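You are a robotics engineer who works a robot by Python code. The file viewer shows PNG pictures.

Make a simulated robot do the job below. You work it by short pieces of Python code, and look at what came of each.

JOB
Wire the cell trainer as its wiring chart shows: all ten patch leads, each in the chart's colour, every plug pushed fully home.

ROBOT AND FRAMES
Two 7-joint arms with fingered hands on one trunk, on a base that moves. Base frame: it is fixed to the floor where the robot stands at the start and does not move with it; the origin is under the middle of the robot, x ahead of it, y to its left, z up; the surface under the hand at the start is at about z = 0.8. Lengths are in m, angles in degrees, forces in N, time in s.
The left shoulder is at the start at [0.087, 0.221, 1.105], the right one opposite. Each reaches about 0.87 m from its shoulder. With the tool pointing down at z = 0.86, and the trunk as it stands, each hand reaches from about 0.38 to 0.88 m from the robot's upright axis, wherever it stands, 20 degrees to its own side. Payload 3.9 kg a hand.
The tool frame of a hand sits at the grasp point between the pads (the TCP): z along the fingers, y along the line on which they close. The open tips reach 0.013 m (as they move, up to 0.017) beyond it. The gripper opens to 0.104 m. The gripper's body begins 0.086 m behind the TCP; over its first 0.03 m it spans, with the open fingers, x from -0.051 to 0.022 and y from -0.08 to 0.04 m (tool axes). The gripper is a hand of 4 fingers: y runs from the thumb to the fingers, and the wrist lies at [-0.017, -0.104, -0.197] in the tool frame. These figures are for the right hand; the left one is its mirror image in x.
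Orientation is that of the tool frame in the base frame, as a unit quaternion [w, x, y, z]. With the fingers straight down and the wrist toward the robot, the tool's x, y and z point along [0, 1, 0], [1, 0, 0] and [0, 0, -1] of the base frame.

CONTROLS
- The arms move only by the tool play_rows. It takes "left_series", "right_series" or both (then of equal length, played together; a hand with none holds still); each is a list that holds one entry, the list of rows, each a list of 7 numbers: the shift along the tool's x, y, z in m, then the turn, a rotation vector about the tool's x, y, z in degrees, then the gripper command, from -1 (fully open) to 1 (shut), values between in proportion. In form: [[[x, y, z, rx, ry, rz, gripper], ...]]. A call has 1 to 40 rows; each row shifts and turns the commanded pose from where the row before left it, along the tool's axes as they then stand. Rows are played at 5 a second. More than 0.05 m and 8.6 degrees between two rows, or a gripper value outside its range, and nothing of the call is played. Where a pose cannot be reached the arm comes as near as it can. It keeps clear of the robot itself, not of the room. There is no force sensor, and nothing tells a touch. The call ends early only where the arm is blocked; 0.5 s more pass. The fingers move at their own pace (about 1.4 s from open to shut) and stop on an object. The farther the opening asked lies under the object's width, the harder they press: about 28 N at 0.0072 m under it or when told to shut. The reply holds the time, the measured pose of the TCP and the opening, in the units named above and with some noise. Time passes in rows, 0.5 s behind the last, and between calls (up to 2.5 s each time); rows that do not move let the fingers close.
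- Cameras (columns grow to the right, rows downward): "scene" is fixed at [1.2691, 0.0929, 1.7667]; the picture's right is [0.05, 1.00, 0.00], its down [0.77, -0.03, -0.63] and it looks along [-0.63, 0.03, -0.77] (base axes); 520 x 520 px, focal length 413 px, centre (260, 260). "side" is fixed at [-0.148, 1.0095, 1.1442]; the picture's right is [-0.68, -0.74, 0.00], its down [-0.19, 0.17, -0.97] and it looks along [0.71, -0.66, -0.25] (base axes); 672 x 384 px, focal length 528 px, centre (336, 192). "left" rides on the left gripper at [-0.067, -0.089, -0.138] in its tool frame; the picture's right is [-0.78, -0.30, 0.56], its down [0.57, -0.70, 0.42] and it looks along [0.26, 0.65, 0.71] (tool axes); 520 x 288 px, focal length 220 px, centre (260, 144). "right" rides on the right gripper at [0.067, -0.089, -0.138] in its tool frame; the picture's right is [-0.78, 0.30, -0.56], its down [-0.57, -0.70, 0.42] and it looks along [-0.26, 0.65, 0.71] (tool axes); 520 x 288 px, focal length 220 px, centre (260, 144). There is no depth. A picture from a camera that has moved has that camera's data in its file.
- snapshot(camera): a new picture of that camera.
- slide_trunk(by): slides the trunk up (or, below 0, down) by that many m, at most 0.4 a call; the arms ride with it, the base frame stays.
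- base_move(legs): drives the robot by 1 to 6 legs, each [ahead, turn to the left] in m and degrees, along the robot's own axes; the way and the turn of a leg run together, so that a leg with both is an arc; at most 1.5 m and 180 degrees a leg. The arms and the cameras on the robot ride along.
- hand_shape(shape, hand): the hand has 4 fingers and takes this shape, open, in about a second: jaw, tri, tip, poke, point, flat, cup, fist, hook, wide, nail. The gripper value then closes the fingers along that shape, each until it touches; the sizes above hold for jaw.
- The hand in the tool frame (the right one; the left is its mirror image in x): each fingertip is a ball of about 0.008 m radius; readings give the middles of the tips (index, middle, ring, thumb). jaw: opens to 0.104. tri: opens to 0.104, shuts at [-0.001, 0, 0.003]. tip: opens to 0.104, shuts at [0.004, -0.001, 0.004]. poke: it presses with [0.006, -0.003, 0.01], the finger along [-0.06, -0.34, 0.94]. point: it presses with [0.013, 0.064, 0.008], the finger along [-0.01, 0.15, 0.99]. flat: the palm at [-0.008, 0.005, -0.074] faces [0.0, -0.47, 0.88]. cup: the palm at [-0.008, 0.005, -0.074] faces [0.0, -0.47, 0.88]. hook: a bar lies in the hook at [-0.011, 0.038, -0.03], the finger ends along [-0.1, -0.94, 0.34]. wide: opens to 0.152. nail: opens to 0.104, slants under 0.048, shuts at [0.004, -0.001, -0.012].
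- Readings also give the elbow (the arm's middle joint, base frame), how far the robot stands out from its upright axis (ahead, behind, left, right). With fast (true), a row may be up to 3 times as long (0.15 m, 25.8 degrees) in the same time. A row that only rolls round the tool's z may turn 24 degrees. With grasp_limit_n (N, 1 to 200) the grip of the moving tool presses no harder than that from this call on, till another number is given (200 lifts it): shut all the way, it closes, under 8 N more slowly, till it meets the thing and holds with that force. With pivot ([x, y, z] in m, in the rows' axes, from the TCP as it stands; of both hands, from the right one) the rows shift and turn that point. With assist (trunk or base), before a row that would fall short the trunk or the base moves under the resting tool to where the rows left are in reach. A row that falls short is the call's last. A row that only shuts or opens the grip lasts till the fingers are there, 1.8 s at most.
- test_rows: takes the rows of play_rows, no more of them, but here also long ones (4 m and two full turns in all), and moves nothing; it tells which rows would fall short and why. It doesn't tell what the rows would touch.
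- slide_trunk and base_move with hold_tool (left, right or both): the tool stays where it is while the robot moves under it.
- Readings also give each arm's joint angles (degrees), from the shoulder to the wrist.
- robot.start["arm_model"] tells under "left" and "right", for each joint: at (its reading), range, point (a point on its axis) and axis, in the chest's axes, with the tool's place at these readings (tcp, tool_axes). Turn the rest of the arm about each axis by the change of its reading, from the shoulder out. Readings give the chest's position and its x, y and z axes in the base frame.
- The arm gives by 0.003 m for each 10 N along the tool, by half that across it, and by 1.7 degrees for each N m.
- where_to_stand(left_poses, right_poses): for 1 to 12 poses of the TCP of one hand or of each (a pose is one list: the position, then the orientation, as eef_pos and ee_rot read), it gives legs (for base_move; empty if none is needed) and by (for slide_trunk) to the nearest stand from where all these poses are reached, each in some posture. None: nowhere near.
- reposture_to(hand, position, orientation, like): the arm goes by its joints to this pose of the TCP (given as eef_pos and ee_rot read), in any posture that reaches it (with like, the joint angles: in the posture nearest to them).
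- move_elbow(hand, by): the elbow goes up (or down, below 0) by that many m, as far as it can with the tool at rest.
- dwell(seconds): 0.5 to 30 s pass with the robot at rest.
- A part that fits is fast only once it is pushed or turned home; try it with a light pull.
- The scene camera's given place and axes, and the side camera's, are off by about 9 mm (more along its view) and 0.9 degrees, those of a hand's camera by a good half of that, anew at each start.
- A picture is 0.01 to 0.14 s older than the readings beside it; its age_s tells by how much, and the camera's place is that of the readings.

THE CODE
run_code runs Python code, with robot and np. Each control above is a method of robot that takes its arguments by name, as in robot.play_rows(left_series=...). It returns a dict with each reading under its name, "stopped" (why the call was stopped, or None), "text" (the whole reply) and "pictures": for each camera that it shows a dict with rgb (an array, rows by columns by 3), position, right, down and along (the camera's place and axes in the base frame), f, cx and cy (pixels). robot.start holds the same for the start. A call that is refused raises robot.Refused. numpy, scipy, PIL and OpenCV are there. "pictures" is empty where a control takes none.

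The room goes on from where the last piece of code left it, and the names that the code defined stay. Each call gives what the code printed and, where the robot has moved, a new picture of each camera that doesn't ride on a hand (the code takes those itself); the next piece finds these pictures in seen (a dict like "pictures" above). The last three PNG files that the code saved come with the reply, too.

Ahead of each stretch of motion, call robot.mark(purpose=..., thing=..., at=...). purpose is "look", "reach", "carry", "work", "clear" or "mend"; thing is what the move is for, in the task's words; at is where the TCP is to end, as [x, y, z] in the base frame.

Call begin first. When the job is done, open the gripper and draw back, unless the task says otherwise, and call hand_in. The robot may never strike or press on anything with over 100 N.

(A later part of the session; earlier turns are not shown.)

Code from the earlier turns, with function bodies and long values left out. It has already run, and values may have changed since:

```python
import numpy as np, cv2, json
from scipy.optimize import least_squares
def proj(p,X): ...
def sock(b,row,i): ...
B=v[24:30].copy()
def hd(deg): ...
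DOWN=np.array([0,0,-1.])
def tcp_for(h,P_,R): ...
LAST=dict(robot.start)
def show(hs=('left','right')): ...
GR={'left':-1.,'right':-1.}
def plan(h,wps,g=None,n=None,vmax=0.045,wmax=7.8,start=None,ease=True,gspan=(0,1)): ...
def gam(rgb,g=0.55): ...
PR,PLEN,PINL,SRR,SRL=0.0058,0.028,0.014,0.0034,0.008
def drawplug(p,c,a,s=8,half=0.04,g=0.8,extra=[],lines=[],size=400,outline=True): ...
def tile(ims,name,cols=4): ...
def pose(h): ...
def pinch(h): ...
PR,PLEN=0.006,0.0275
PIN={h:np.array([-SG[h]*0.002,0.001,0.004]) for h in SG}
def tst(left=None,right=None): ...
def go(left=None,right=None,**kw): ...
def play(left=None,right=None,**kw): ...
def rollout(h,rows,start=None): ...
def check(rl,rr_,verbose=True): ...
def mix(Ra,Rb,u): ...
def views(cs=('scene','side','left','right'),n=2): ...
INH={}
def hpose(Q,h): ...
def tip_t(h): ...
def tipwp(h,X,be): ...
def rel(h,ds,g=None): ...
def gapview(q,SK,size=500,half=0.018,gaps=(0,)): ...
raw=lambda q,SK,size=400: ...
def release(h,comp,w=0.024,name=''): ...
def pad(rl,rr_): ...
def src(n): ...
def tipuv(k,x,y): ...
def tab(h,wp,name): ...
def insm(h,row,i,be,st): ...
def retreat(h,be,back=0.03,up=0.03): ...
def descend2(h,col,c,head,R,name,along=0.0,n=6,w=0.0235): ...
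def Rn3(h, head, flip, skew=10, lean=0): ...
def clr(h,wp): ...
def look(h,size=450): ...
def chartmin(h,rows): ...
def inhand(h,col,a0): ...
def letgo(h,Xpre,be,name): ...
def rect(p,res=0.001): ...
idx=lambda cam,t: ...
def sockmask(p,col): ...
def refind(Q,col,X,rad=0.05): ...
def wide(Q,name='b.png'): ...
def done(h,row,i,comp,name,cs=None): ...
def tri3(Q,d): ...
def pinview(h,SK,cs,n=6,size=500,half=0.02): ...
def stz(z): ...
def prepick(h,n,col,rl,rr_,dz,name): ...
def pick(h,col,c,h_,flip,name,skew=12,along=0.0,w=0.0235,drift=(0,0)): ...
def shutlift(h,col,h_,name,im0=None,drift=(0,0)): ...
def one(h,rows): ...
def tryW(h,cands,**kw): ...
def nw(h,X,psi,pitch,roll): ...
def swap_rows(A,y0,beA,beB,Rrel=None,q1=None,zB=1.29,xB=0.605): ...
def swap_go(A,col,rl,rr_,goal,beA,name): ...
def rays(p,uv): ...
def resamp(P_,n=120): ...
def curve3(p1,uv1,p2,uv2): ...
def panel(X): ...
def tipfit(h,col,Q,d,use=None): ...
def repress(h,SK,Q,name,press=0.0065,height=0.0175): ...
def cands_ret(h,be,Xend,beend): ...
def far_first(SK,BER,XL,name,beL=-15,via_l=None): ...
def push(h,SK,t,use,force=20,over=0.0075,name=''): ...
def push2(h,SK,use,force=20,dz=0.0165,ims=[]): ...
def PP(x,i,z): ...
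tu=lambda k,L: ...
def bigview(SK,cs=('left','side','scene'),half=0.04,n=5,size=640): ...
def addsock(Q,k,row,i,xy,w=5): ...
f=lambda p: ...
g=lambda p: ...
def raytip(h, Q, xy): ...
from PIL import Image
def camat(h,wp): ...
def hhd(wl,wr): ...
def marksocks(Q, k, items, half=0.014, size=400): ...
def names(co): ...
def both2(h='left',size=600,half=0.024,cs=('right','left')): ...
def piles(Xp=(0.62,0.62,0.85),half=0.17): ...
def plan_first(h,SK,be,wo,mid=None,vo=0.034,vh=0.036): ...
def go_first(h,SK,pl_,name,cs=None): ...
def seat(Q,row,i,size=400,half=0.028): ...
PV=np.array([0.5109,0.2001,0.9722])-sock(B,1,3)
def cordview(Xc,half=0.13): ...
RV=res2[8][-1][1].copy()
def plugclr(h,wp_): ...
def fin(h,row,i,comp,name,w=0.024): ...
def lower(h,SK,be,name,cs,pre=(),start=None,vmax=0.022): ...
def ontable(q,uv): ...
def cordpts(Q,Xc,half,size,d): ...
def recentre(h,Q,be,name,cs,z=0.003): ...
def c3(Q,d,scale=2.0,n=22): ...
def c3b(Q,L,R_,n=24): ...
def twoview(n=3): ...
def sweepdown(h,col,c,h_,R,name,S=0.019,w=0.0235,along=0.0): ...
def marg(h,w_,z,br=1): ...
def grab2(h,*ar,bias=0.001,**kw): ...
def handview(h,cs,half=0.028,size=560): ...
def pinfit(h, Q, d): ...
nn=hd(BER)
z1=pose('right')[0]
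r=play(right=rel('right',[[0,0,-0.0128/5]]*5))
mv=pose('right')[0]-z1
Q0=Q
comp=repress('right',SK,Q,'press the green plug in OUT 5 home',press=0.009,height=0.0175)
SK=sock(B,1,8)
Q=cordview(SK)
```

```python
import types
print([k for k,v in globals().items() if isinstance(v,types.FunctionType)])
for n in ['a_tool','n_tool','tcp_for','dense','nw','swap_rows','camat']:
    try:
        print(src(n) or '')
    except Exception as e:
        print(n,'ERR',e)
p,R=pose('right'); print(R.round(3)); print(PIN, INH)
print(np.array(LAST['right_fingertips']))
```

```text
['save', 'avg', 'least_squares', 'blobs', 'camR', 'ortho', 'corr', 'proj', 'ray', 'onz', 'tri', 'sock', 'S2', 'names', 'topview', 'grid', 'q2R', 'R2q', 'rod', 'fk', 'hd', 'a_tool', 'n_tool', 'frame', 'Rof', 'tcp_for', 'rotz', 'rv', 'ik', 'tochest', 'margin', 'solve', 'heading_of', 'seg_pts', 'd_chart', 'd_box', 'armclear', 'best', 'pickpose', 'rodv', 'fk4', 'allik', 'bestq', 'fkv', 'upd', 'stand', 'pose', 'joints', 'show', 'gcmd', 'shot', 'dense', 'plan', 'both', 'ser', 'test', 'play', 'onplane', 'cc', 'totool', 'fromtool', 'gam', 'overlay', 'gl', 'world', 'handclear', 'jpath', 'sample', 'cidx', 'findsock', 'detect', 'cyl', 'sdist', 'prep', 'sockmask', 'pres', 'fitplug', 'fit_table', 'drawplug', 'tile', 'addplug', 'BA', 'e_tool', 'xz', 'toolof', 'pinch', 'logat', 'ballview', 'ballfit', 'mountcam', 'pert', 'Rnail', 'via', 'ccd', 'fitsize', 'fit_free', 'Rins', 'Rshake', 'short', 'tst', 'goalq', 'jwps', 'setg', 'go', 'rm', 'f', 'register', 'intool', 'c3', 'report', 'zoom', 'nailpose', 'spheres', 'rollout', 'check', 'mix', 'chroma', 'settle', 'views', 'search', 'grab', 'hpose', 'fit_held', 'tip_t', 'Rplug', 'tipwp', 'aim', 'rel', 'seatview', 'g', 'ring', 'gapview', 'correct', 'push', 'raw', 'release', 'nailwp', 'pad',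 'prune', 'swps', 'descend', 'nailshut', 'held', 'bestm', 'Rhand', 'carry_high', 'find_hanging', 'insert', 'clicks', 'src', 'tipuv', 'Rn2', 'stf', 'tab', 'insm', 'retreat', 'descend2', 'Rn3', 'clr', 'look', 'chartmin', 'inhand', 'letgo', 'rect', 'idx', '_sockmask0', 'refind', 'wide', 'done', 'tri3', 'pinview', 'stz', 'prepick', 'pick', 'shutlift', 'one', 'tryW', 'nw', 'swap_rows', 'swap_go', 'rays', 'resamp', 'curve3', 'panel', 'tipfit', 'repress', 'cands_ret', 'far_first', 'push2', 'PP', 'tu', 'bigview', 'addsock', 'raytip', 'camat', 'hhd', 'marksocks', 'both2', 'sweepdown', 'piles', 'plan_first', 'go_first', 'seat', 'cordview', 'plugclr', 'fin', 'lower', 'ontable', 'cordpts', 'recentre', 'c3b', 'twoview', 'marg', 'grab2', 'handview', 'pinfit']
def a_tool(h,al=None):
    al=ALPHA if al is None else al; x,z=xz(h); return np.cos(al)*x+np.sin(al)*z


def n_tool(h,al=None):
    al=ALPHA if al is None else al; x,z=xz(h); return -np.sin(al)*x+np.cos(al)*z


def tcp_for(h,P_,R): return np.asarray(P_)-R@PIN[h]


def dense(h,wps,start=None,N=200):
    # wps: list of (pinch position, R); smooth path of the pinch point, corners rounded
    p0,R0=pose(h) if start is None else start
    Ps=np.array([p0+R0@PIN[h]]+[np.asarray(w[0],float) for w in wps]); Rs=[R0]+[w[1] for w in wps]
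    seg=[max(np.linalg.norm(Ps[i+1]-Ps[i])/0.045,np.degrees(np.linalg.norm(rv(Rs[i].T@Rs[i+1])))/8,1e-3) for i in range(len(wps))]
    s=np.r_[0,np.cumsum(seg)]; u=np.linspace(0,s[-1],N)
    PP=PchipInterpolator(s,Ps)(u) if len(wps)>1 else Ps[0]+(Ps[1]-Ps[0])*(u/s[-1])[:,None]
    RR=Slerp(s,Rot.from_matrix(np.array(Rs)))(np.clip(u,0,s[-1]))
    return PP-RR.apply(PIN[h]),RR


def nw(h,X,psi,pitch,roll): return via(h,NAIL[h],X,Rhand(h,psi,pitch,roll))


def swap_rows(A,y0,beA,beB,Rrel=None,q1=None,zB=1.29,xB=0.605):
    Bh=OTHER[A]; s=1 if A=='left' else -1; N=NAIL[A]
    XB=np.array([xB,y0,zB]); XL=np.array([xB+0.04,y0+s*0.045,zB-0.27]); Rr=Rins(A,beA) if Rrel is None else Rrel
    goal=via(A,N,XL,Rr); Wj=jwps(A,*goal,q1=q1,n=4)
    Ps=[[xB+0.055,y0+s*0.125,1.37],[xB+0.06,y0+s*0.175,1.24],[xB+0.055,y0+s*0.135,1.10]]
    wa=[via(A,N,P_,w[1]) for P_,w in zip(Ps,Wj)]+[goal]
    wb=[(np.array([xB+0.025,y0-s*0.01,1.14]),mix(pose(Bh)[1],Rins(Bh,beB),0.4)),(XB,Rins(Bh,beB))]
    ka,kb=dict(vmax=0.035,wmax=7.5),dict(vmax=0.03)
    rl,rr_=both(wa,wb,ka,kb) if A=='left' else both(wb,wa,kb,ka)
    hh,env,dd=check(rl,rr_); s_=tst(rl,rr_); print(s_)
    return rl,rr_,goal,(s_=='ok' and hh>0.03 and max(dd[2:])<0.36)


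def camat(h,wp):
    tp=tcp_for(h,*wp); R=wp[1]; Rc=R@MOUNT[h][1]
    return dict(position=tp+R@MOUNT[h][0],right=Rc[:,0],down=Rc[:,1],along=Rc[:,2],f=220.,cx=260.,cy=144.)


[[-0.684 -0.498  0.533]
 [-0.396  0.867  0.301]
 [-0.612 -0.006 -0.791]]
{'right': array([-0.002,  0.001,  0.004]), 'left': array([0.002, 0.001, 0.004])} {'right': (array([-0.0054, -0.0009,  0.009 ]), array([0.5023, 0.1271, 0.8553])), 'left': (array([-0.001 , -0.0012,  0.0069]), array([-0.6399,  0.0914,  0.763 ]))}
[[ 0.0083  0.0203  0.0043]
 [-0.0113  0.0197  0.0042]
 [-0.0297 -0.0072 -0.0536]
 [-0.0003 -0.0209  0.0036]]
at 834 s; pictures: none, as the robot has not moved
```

```python
SK=sock(B,1,8)
P0=pinch('right'); R0=pose('right')[1]
vw=(SK+PV+[-0.008,-0.035,0],RV)
wr=[(P0-hd(30)*0.022+[0,0,0.022],R0),(P0-hd(30)*0.034+[0,-0.005,0.06],mix(R0,RV,0.5)),vw]
BE=3
wl=[tipwp('left',PP(35,7.0,125),-6),tipwp('left',PP(14,7.95,65),BE),tipwp('left',PP(5,8,28),BE),tipwp('left',PP(0.5,8,8),BE)]
rr_=plan('right',wr,vmax=0.025); rl=plan('left',wl,vmax=0.022)
rl=[[0,0,0,0,0,0,GR['left']]]*2+rl
rl,rr_=pad(rl,rr_); hh,env,dd=check(rl,rr_); print(np.round(dd,2),tst(rl,rr_))
print(plugclr('right',vw),hhd(wl[-1],vw),marg('left',wl[-1],1.44),marg('left',wl[-1],1.44,-1))
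cm=camat('right',vw); print(proj(cm,SK),np.linalg.norm(cm['position']-SK))
```

```text
rows 12 hand-hand min 0.035 env min 0.007 tcp dist 0.154..0.247 end 0.178
[0.25 0.24 0.23 0.21 0.19 0.17 0.16 0.15 0.16 0.17 0.17 0.18] ok
[(0.07, 0, (0, 11)), (0.126, 0, (1, 9)), (0.147, 0, (0, 8))] 0.08107050652872841 (0, [-56, -23, -24, 94, -143, 33, 21]) (47, [3, 27, -84, 97, -39, -36, 4])
[74.0978 88.521 ] 0.2763250776516511
at 834 s; pictures: scene, side
```

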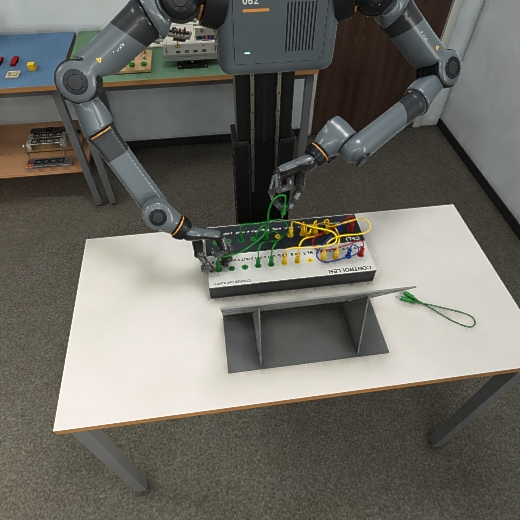

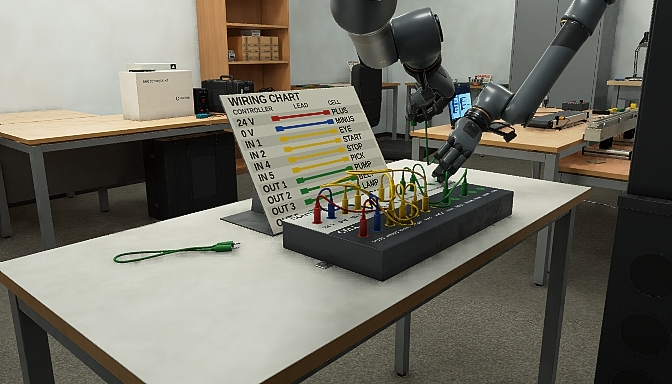

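```python
rr_=plan('right',wr,vmax=0.028); rl=plan('left',wl,n=13)
rl=[[0,0,0,0,0,0,GR['left']]]*2+rl
rl,rr_=pad(rl,rr_); hh,env,dd=check(rl,rr_); print(np.round(dd,2),tst(rl,rr_))
robot.mark(purpose='carry',thing='green lead OUT 5 - TRACK, plug for TRACK',at=tcp_for('left',*wl[-1]).tolist())
r=go(rl,rr_); show()
Q=pinview('left',SK,('left','right','side','scene'),n=3,size=420,half=0.024)
```

```text
rows 15 hand-hand min 0.048 env min 0.008 tcp dist 0.159..0.247 end 0.178
[0.25 0.24 0.23 0.22 0.21 0.2  0.18 0.17 0.16 0.16 0.16 0.16 0.17 0.18 0.18] ok
t 837.4 stand [0.1458 0.1719 5.5778 1.443 ]
left pinch [0.4352 0.1092 0.8961] a [-0.142  0.082 -0.986] n [ 0.989  0.047 -0.138] w 0.0031 q [ -33.    6.  -38.   98. -159.   26.   77.]
right pinch [ 0.5197 -0.0254  0.9716] a [-0.146  0.614 -0.776] n [ 0.983  0.002 -0.183] w 0.0251 q [-17.  70. -53. 105.  29.  42. -26.]
at 837 s; pictures: scene, side, a.png
```

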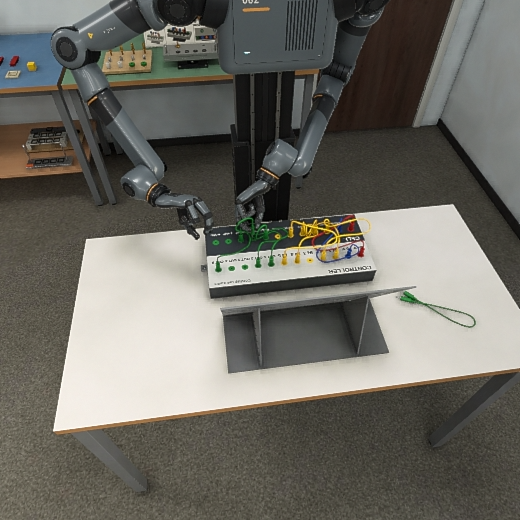

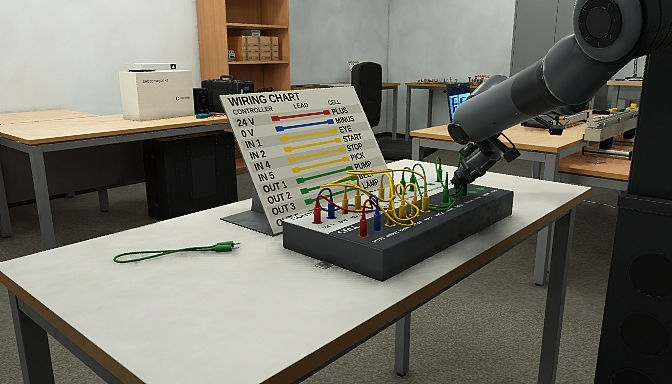

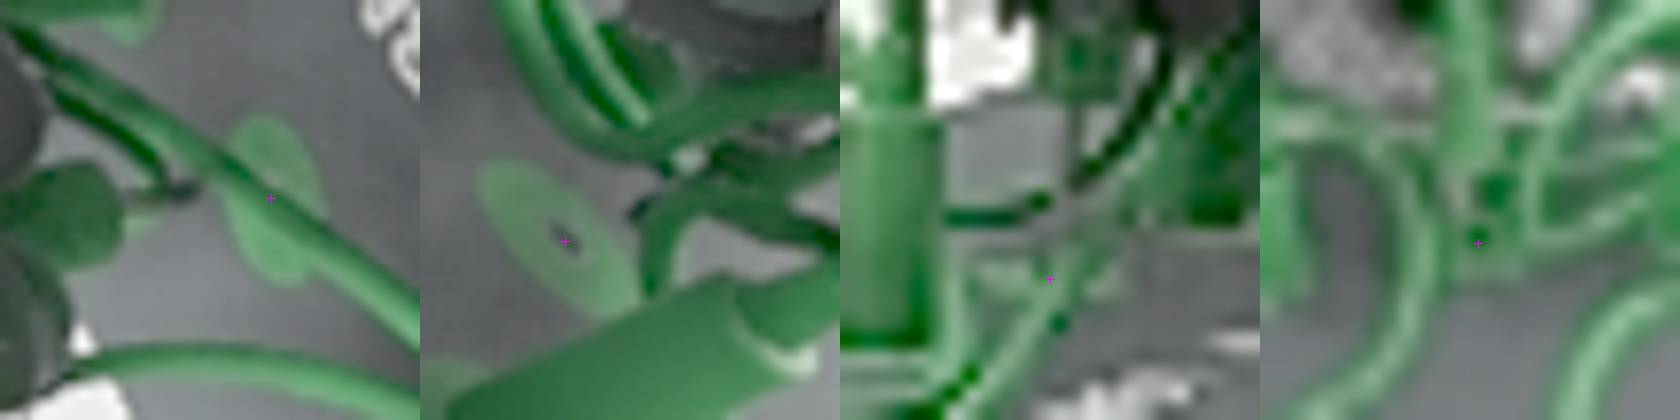

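```python
Q=twoview(n=4)
tile([np.array(Image.fromarray(gam(Q[k]['rgb'],0.7)).resize((1040,576),Image.BICUBIC)) for k in ('left','right')],'b.png',1)
print(proj(Q['left'],SK),proj(Q['right'],SK))
```

```text
tip [[-2.5  8.   8.6]] [[-0.0074, 0.008, 0.0029], [0.0105, 0.0084, 0.0051], [-0.0015, -0.0126, 0.0028]]
[297.9723 181.5364] [70.9541 87.8996]
at 837 s; pictures: a.png, b.png
```

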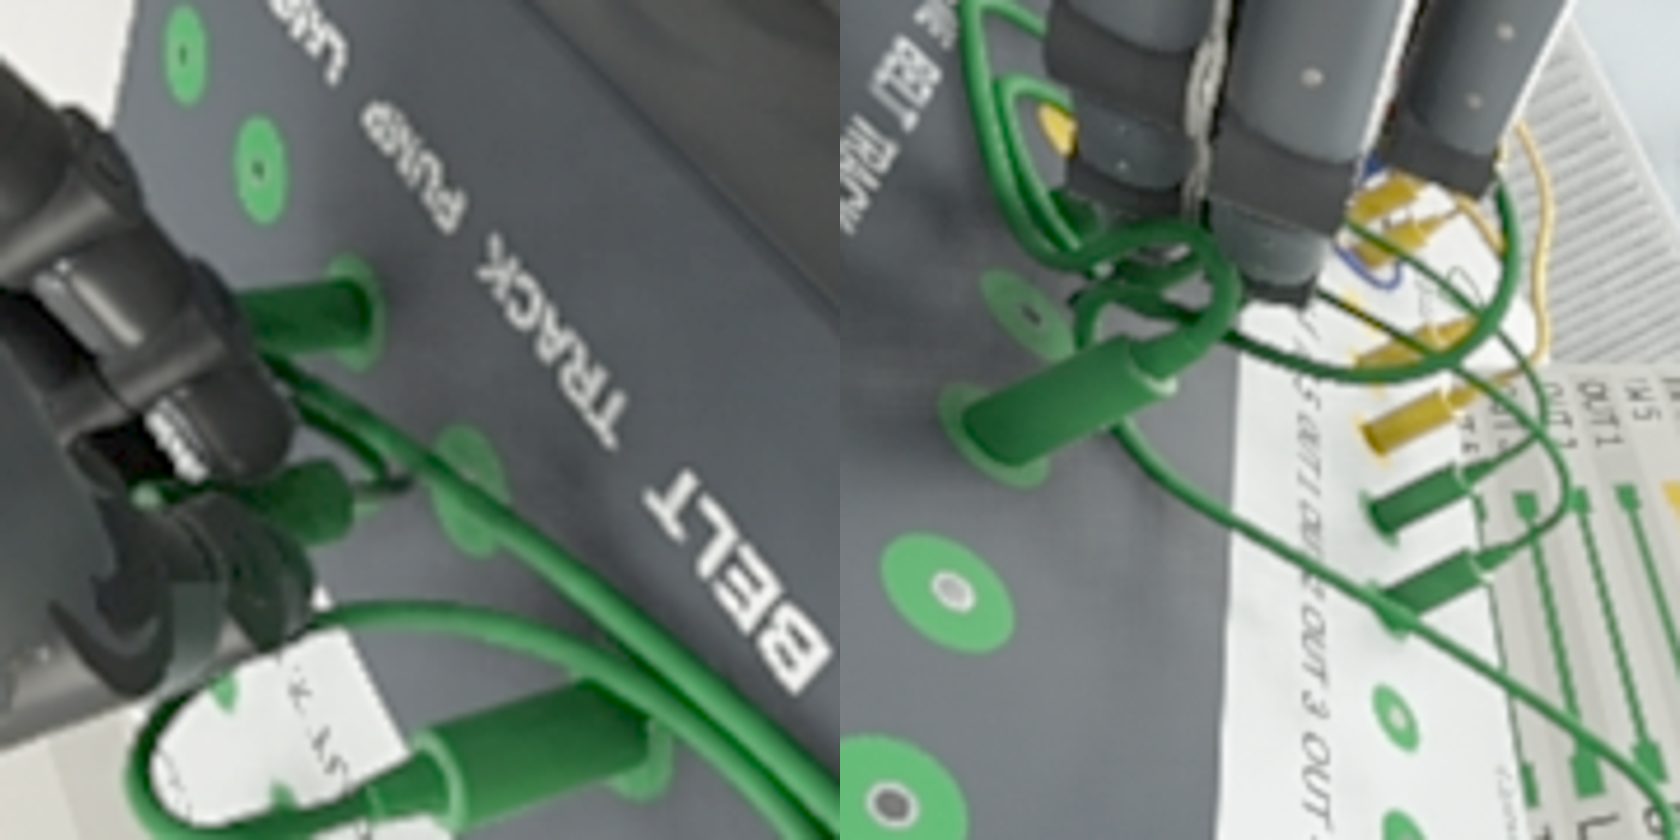

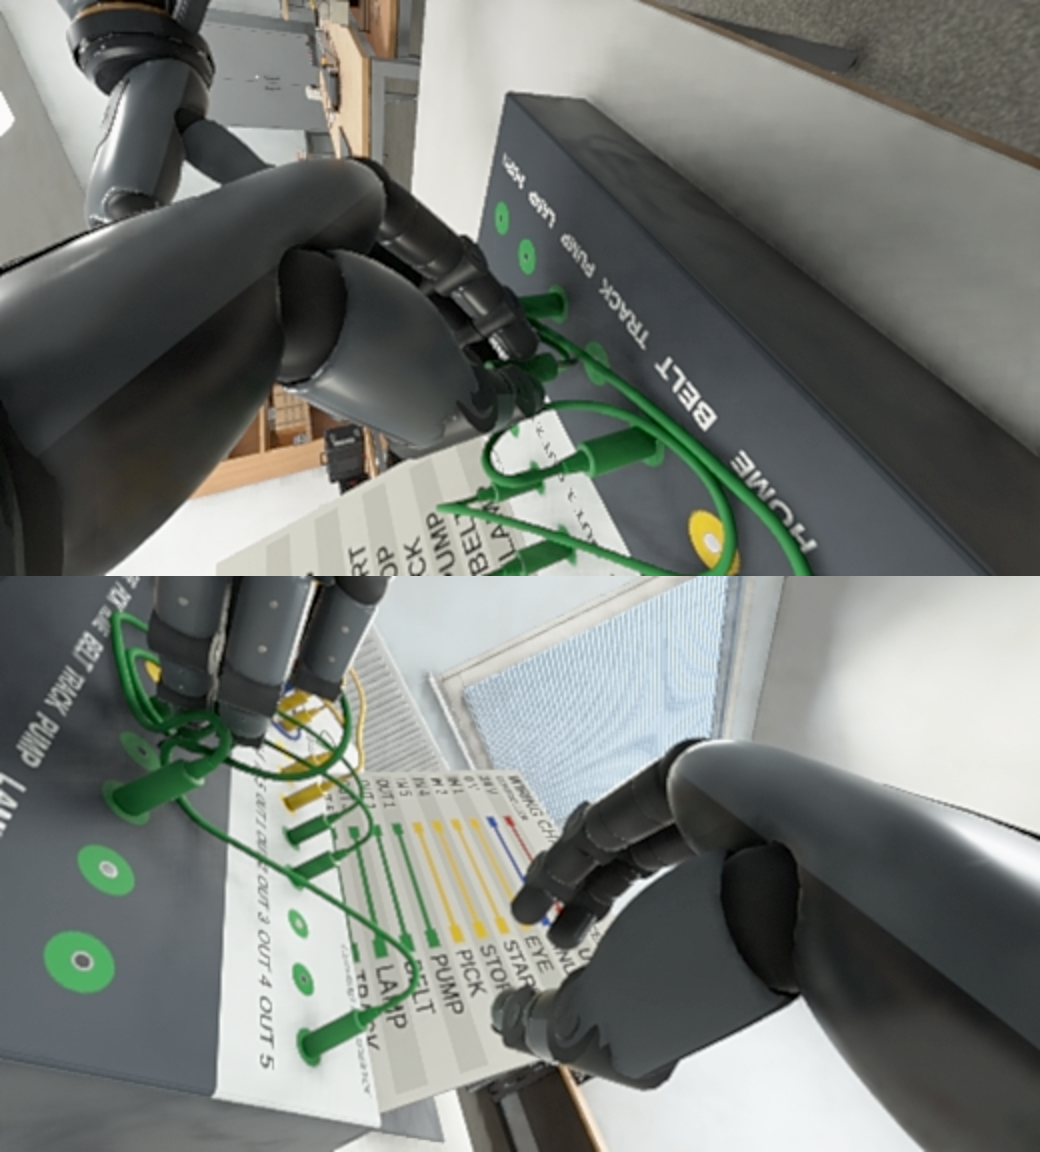

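```python
L=[(265,372),(300,392),(335,415),(365,440),(385,465),(385,485),(370,503)]
R_=[(1380,378),(1280,360),(1220,335),(1170,308),(1130,292),(1105,293),(1088,312),(1080,345),(1095,390),(1120,430),(1170,490),(1240,525)]
C=c3b(Q,L,R_)
print('c9 strand')
C2=c3b(Q,[(270,362),(330,395),(420,452),(520,520),(620,600),(720,690),(830,790)],[(1230,290),(1205,243),(1160,232),(1110,248),(1070,262),(1030,240),(1000,190),(980,110),(968,30)])
uL=np.array([410,485])/6+[220,100]; uR=(np.array([1070,300])-[840,0])/(840/180)+[30,20]
so=least_squares(lambda X:np.r_[proj(Q['left'],X)-uL,proj(Q['right'],X)-uR],SK); print('tip',panel(so.x),so.fun, (so.x-SK)*1000)
tile([drawplug(Q[k],SK+[0,0,0.012],DOWN,half=0.026,g=0.5,size=800,outline=False,extra=[SK]) for k in ('left','right')],'a.png')
```

```text
[ 2.8  8.8 18.7] 40.9
[ 2.2  8.8 19.1] 34.0
[ 1.2  8.8 19.8] 27.5
[-0.3  8.7 20.7] 21.5
[-2.3  8.7 22. ] 16.0
[-4.5  8.6 23.5] 10.9
[-6.6  8.6 24.6] 5.9
[-6.7  8.6 24.4] 0.4
[-6.2  8.5 22.9] 0.1
[-5.5  8.5 21.3] 0.0
[-4.7  8.5 19.6] 0.0
[-3.3  8.5 17.6] 0.2
[-2.5  8.4 16. ] 0.1
[-0.9  8.4 13.9] 0.1
[ 1.5  8.4 11.4] 0.2
[3.8 8.4 9. ] 0.2
[4.4 8.4 7.9] 0.4
[5.  8.3 6.7] 0.6
[5.9 8.3 6.2] 0.2
[10.5  8.3  4.2] 0.0
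[14.9  8.3  2.4] 0.0
[20.   8.4  1.4] 0.1
[25.6  8.5 -1.2] 2.4
[29.9  8.5 -4.1] 6.5
[33.3  8.6 -6.4] 11.9
c9 strand
[-9.7  8.6 25.4] 19.5
[-12.6   8.5  27.3] 18.5
[-14.4   8.5  28.5] 16.7
[-15.2   8.4  29. ] 13.8
[-15.5   8.4  29.2] 10.3
[-14.8   8.5  28.7] 7.0
[-13.5   8.5  27.9] 3.7
[-12.3   8.5  27.1] 0.5
[-11.1   8.4  23.1] 0.3
[-10.5   8.3  19.7] 0.0
[-10.4   8.2  16.7] 0.0
[-10.5   8.1  14.1] 0.1
[-10.8   8.   11.8] 0.1
[-11.4   7.9   9.8] 0.3
[-12.    7.8   7.9] 0.0
[-13.1   7.6   6.6] 0.1
[-14.4   7.5   5.6] 0.1
[-15.5   7.4   4.8] 0.1
[-16.8   7.3   4.2] 0.1
[-18.1   7.2   3.9] 0.1
[-19.5   7.    3.7] 0.1
[-20.3   6.9   3.3] 0.1
[-21.2   6.8   3. ] 0.1
[-22.2   6.7   2.8] 0.1
[-23.2   6.6   2.6] 0.1
[-24.3   6.5   2.5] 0.1
[-25.9   6.5   3.1] 0.1
[-28.2   6.4   4.4] 0.3
tip [[-0.6  8.1  9.1]] [-0.0476  0.0408 -0.0508  0.0047] [-0.4136 -2.3625  9.0556]
at 837 s; pictures: a.png
```

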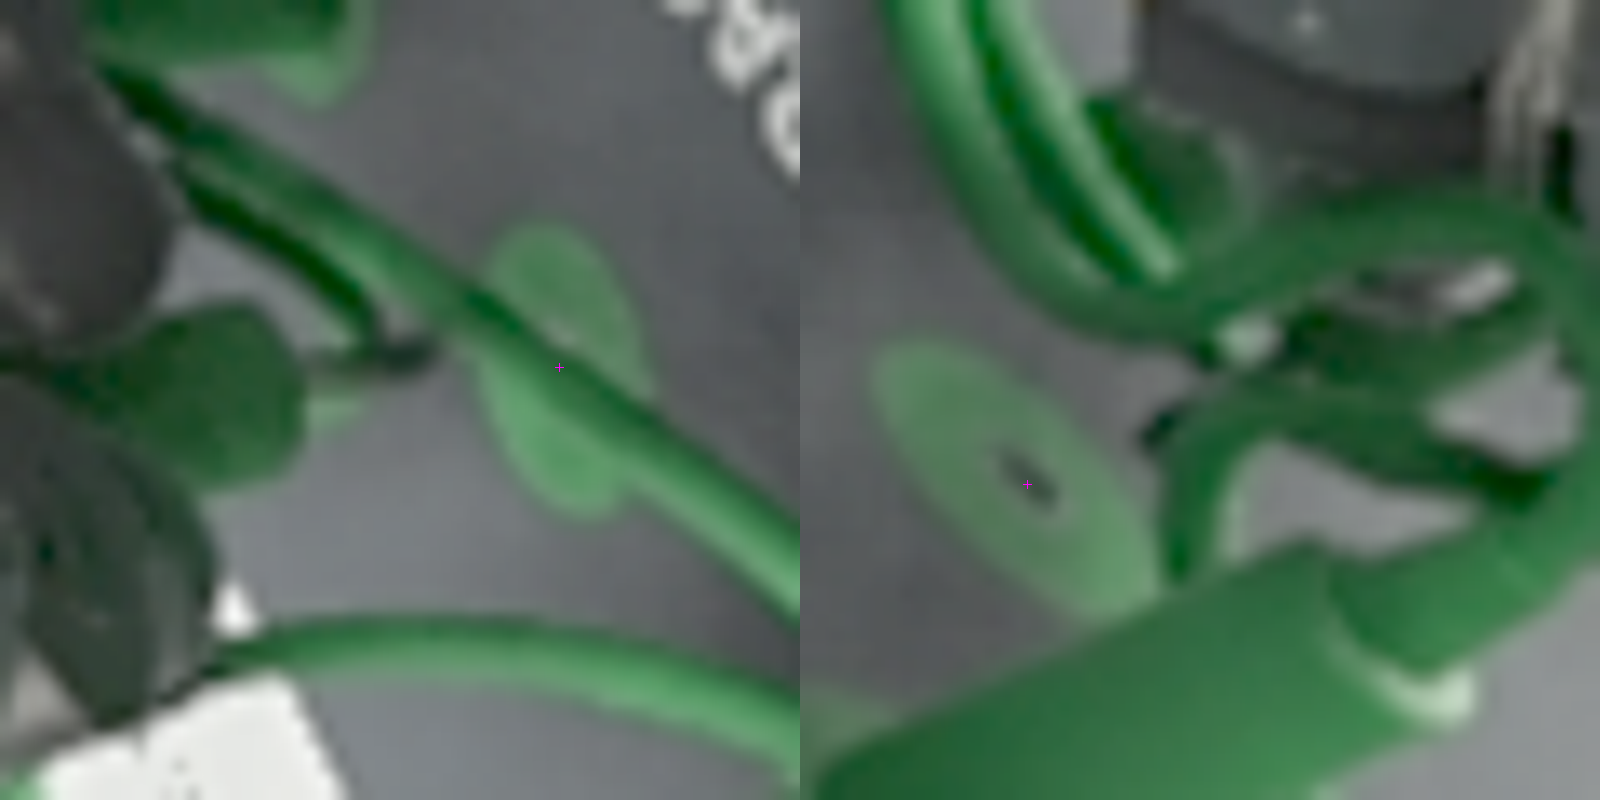

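```python
Q=pinview('left',SK,('left','right','side'),n=6,size=560,half=0.022)
tp,R=hpose(Q,'left'); c0,a0=INH['left']; 
tile([drawplug(Q[k],tp+R@c0,R@a0,half=0.03,g=0.5,size=560,extra=[SK]) for k in Q],'b.png')
print((R@a0).round(3),((tp+R@tip_t('left')-SK)*1000).round(1))
```

```text
[ 0.    -0.003 -1.   ] [-2.3 -1.8  8.6]
at 837 s; pictures: a.png, b.png
```

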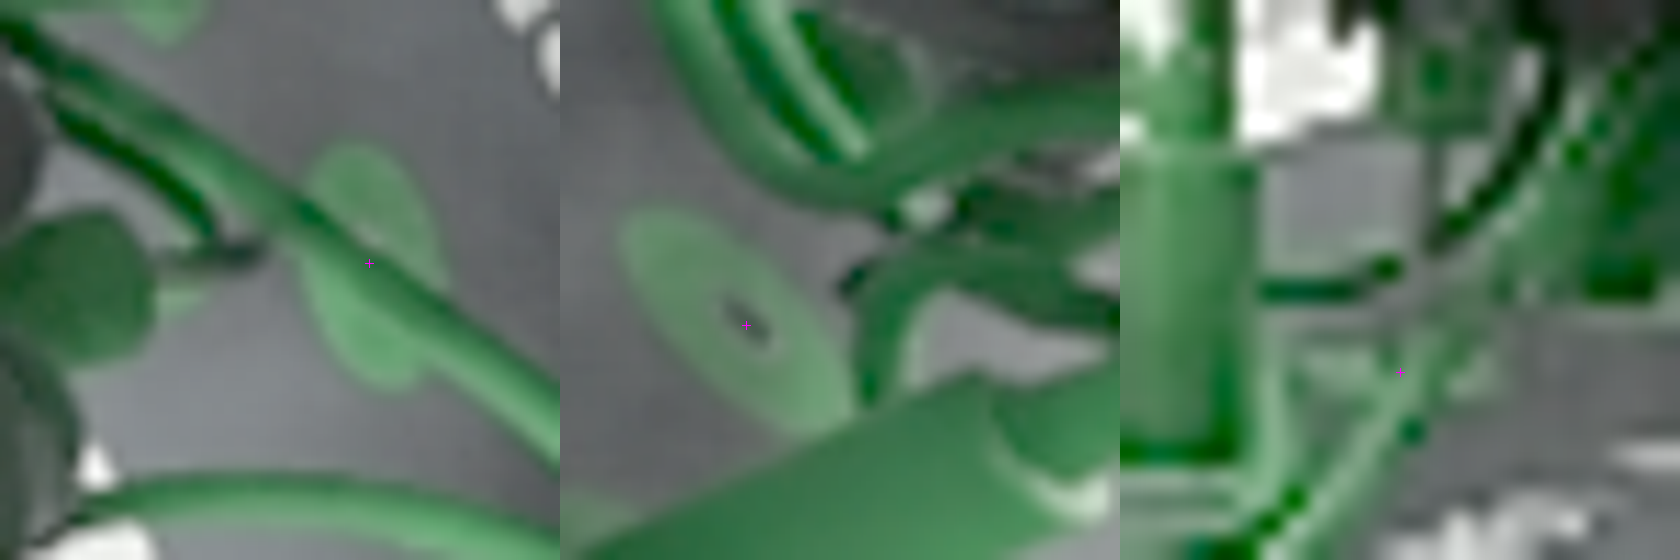

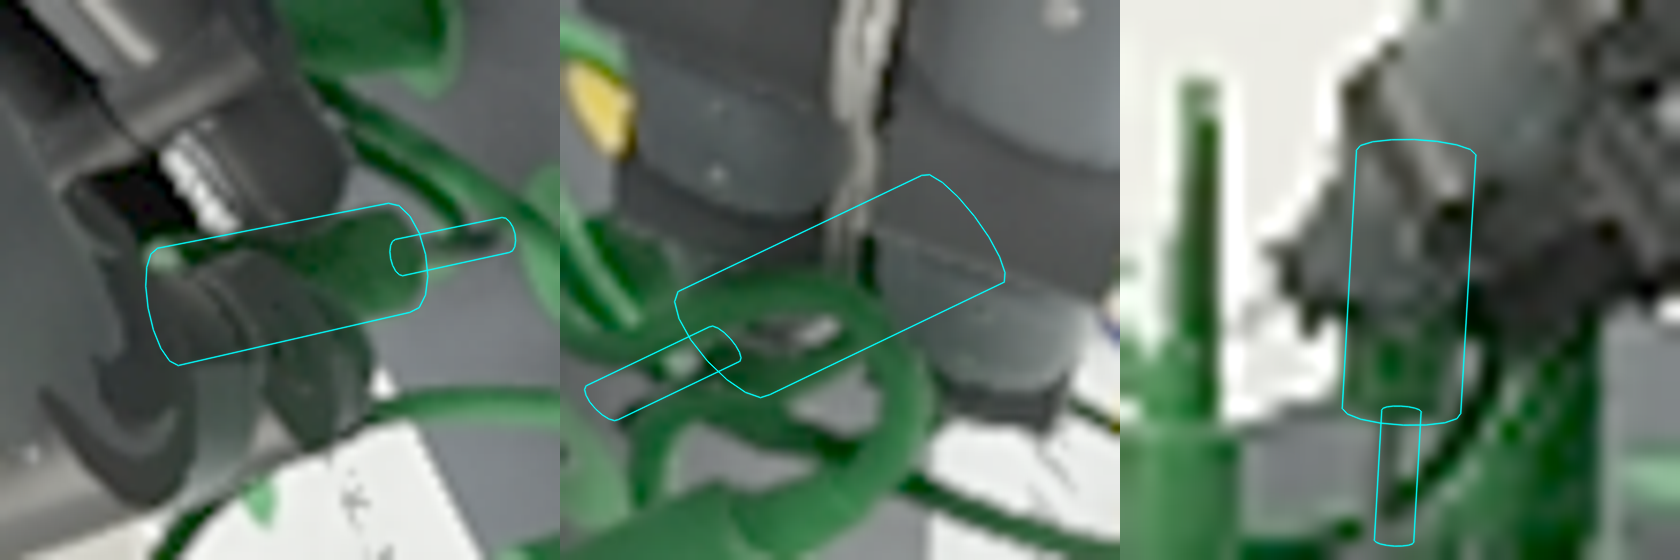

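```python
INH0=dict(INH)
t,a=pinfit('left',Q,{'left':((264,253),(160,268)),'right':((840,287),(925,225)),'side':((1430,255),(1435,140))})
```

```text
tip - socket [-0.4 -2.6  8.9] a [ 0.126 -0.037 -0.991] lean 7.5 [-0.3 -0.7  1.3  0.6 -0.2 -1.2 -0.   1.8 -3.5  1.3 -0.3]
in hand c [-2.2 -1.4  5.8] alpha 57.2 ay 7.4
at 837 s; pictures: none, as the robot has not moved
```

```python
tp,R=hpose(Q,'left'); aw=np.array([0.07,-0.02,-1]); aw/=np.linalg.norm(aw); at=R.T@aw
INH['left']=(R.T@(t-tp)-at*(PLEN/2+PINL),at)
Q,t=recentre('left',Q,BE,'green lead OUT 5 - TRACK, plug for TRACK',('left','right','side'),z=0.003)
print(np.array(LAST['left_fingertips'])[[0,1,3]].tolist())
```

```text
[-1.6 -0.1  4.3]
[[-0.0074, 0.008, 0.0029], [0.0115, 0.0084, 0.004], [-0.0015, -0.0126, 0.0028]]
at 838 s; pictures: scene, side, a.png
```

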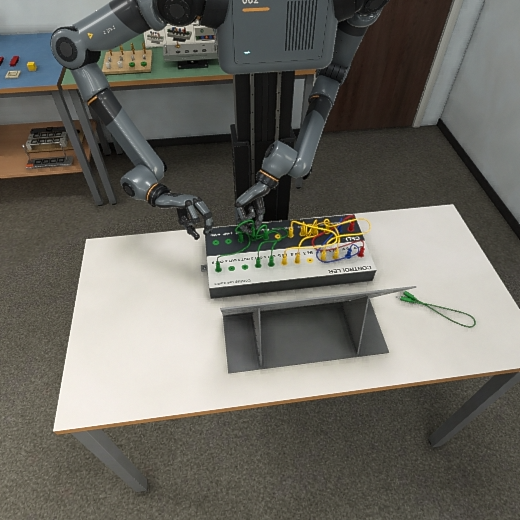

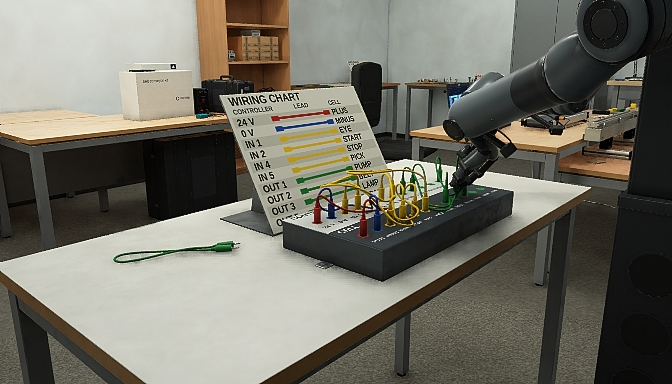

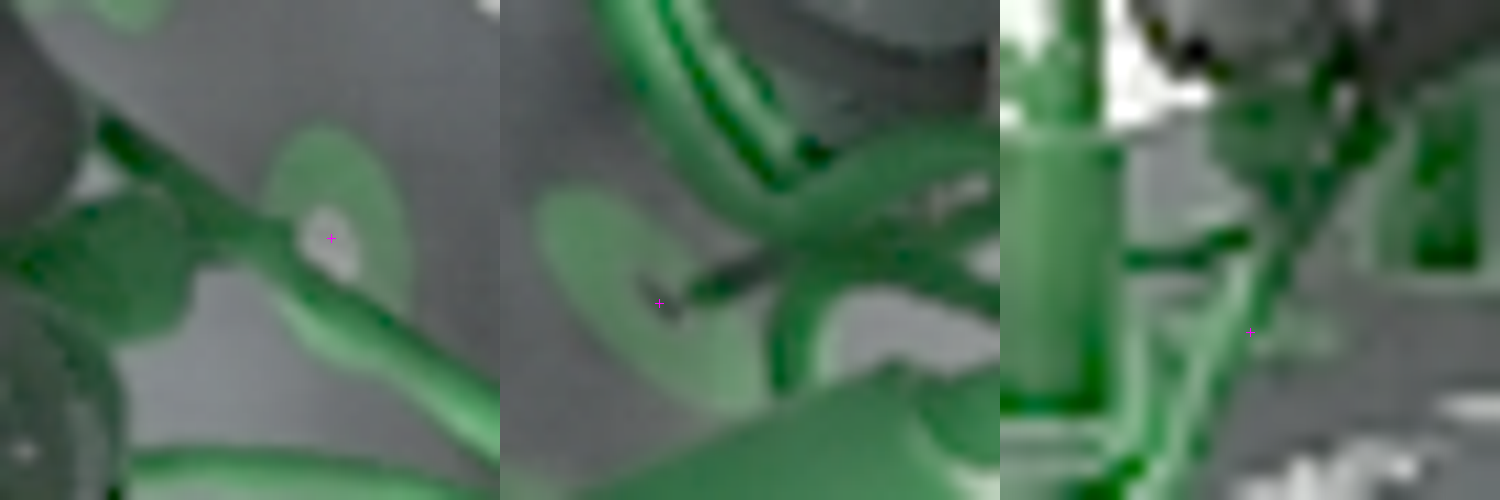

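```python
tips={'left':tipuv('left',295,238),'right':tipuv('right',690,297)}
so=least_squares(lambda X:np.concatenate([proj(Q[k],X)-uv for k,uv in tips.items()]),SK); t=so.x; print(((t-SK)*1000).round(1),so.fun.round(2))
h='left'; name='green lead OUT 5 - TRACK, plug for TRACK'
d=SK-t
if np.abs(d[:2]).max()<0.0025:
    robot.mark(purpose='work',thing=name,at=(pose(h)[0]+d+[0,0,-0.014]).tolist()); f0=np.array(LAST[h+'_fingertips'])
    r=play(left=rel(h,[[d[0],d[1],-0.0005],[0,0,(d[2]+0.0005)/2],[0,0,(d[2]+0.0005)/2],[0,0,-0.0025],[0,0,-0.0025]])); f1=np.array(r[h+'_fingertips']); print('finger shift',np.abs(f1-f0)[[0,1,3]].max().round(4))
    Q=pinview('left',SK,('left','right','side'),n=3,size=560,half=0.022)
    tp,R=hpose(Q,h); print(((tp+R@tip_t(h)-SK)*1000).round(1))
```

```text
[ 0.3 -1.   2.8] [ 0.21 -0.18  0.22 -0.  ]
finger shift 0.0012
[-1.   0.8 -2.3]
at 840 s; pictures: scene, side, a.png
```

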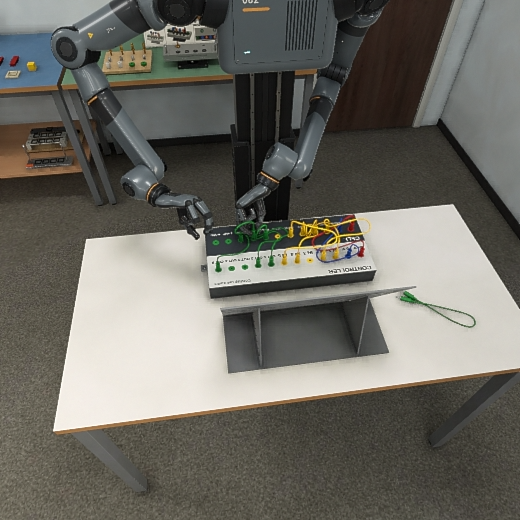

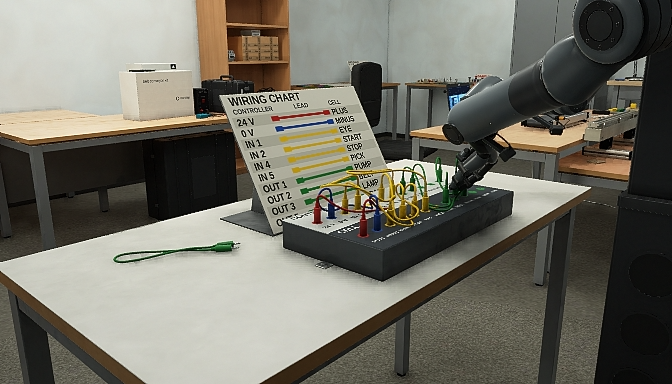

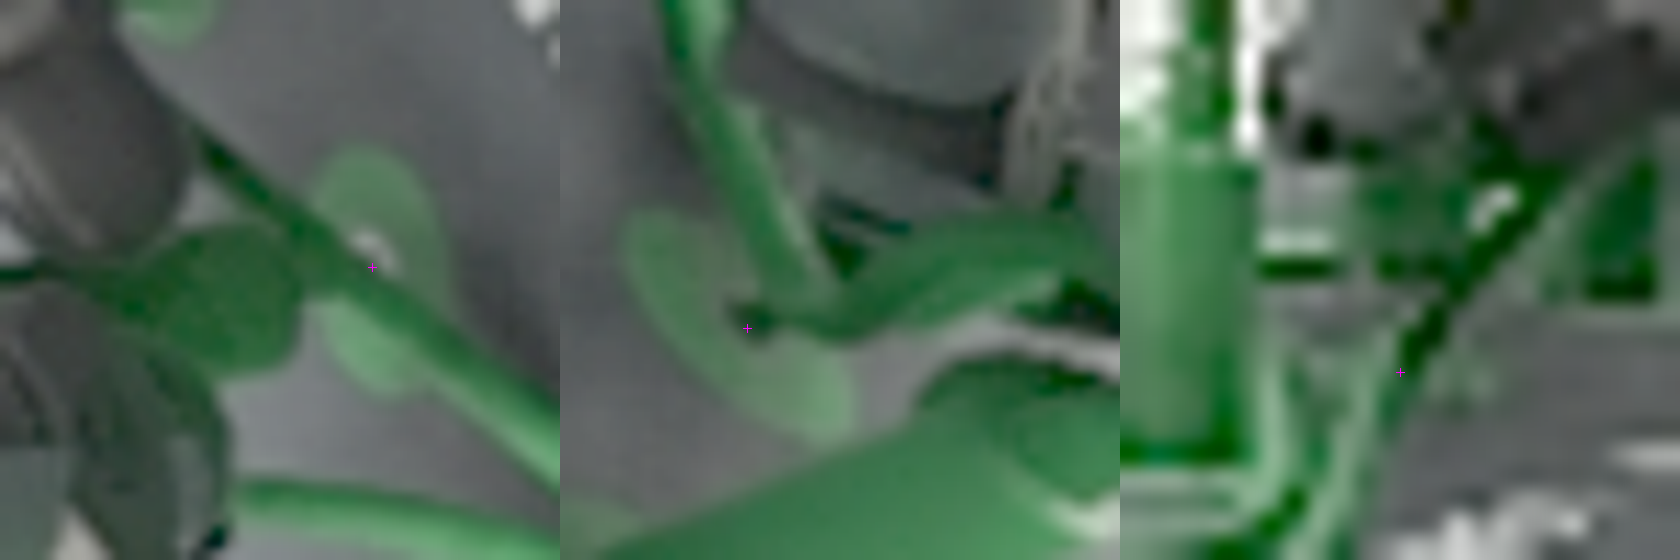

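```python
def c3a(Q,d,n=24):
    ks=list(d); U={k:np.array([tipuv(k,*xy) for xy in v]) for k,v in d.items()}
    C3=curve3(Q[ks[0]],U[ks[0]],Q[ks[1]],U[ks[1]])
    for X_ in C3[::max(1,len(C3)//n)]: print(panel(X_[:3])[0],'r',round(np.linalg.norm(X_[:2]-SK[:2])*1000,1),'err',round(X_[3]*1000,1))
    return C3
C=c3a(Q,{'left':[(200,145),(250,195),(300,240),(360,295),(420,350),(490,410),(558,465)],'right':[(1060,235),(990,240),(930,270),(880,300),(840,318),(800,295),(765,230),(725,150),(695,70),(685,5)]})
C=c3a(Q,{'side':[(1560,180),(1500,245),(1450,300),(1410,350),(1380,410),(1355,480),(1335,550)],'right':[(1060,235),(990,240),(930,270),(880,300),(840,318),(800,295),(765,230),(725,150),(695,70),(685,5)]},n=12)
Q2=twoview()
```

```text
[-8.3  8.2 14.7] r 11.2 err 14.4
[-7.7  8.2 13.9] r 10.2 err 12.3
[-7.4  8.2 13.6] r 10.1 err 10.3
[-6.4  8.2 12.9] r 10.0 err 8.3
[-5.3  8.2 11.9] r 9.8 err 6.4
[-4.2  8.2 11. ] r 10.0 err 4.6
[-3.2  8.3 10.2] r 10.4 err 2.7
[-2.7  8.3  9.8] r 10.3 err 0.8
[-2.7  8.2  9.1] r 8.3 err 0.0
[-2.4  8.2  8.2] r 6.3 err 0.2
[-2.3  8.1  7.2] r 4.5 err 0.2
[-2.2  8.1  6.4] r 2.9 err 0.2
[-2.2  8.   5.6] r 2.2 err 0.2
[-2.2  7.9  4.8] r 3.0 err 0.1
[-2.2  7.9  4.1] r 4.7 err 0.1
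[-2.5  7.8  3.6] r 6.8 err 0.2
[-2.5  7.8  2.9] r 8.7 err 0.1
[-2.5  7.7  2.2] r 10.6 err 0.1
[-2.6  7.7  1.4] r 12.5 err 0.1
[-2.9  7.6  0.9] r 14.5 err 0.1
[-3.3  7.6  0.4] r 16.6 err 0.2
[-3.4  7.5 -0.3] r 18.5 err 0.1
[-3.8  7.5 -0.8] r 20.5 err 0.1
[-4.7  7.4 -0.9] r 22.9 err 0.3
[-6.4  7.4  0.6] r 24.1 err 1.1
[-8.2  7.4  2.1] r 25.5 err 1.7
[-10.    7.3   3.7] r 27.1 err 2.0
[-11.9   7.3   5.3] r 28.7 err 2.2
[-8.4  8.3 16.9] r 13.9 err 13.1
[-8.   8.3 16.4] r 13.9 err 8.9
[-6.6  8.4 15.7] r 15.5 err 5.1
[-5.1  8.4 14.9] r 17.6 err 1.4
[-4.1  8.4 12.5] r 14.6 err 0.0
[-3.4  8.2  9.8] r 9.7 err 0.1
[-3.2  8.1  7.3] r 4.8 err 0.1
[-3.7  7.9  5.1] r 4.9 err 0.0
[-5.5  7.7  3.1] r 12.3 err 0.0
[-8.1  7.5  1.9] r 19.8 err 0.1
[-10.9   7.4   1.6] r 27.0 err 0.2
[-13.3   7.2  -0.9] r 34.3 err 2.5
[-14.    7.1  -4.5] r 37.6 err 5.1
tip [[-0.9  8.  -2.4]] [[-0.0068, 0.0068, 0.0039], [0.0112, 0.0075, 0.0043], [-0.0015, -0.0126, 0.0028]]
at 840 s; pictures: a.png
```

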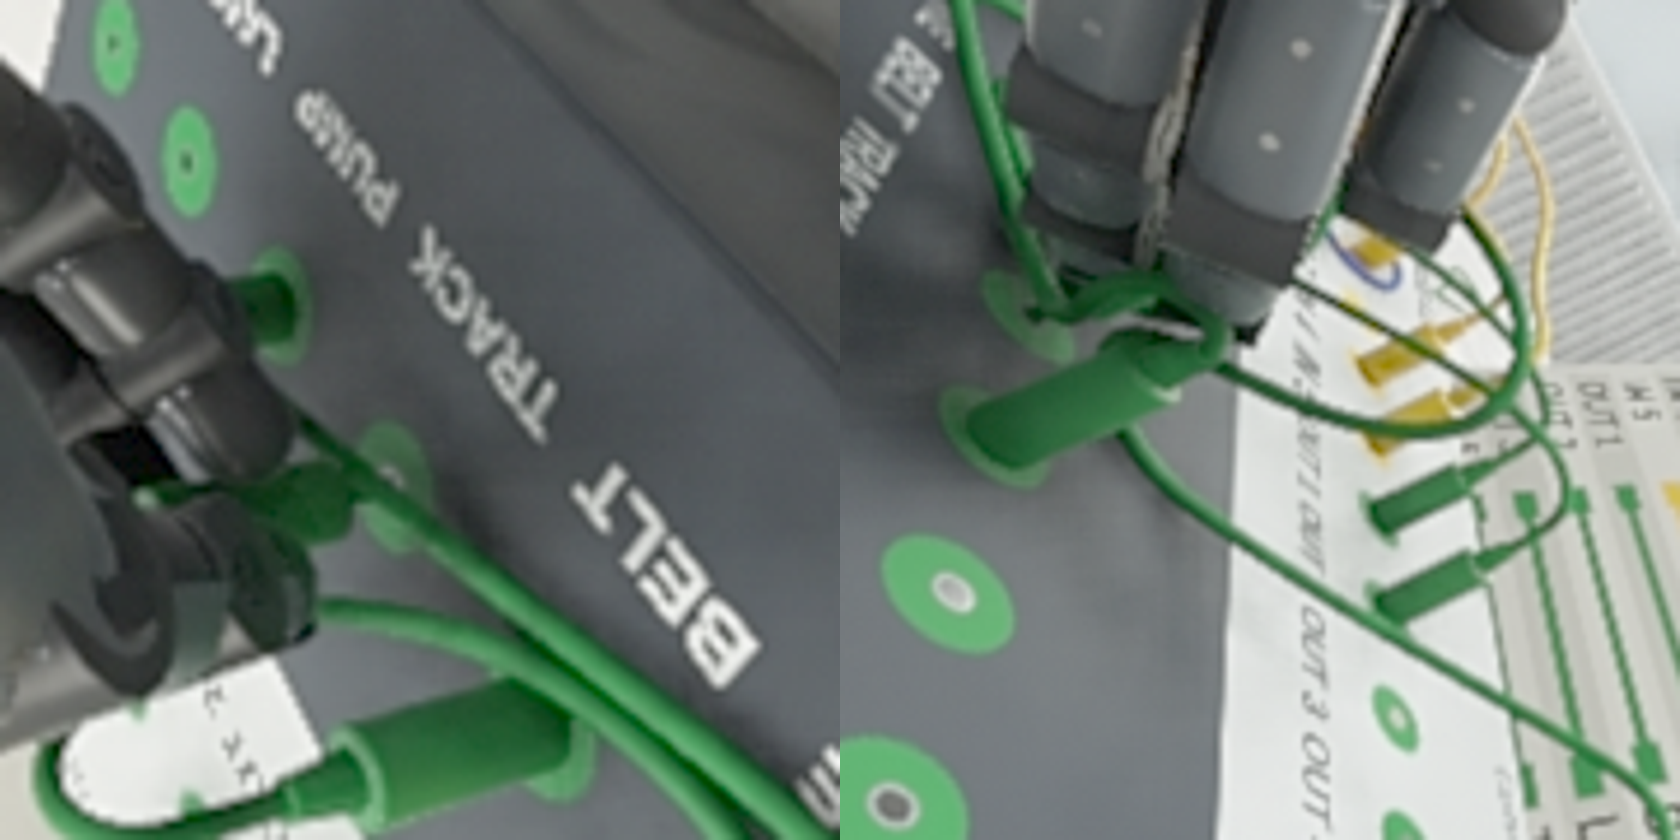

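```python
ux=sock(B,0,0)-sock(B,1,0); ux/=np.linalg.norm(ux)
rows=rel('left',[[0,0,0.0035],[0,0,0.0035]]+[-ux*0.007]*4)
robot.mark(purpose='mend',thing='PUMP cord off the TRACK socket',at=rollout('left',rows)[-1][0].tolist())
r=go(left=rows); Q=twoview()
```

```text
tip [[-26.    7.9   3.7]] [[-0.0068, 0.0068, 0.0039], [0.0107, 0.0083, 0.004], [-0.0015, -0.0126, 0.0028]]
at 842 s; pictures: scene, side, a.png
```

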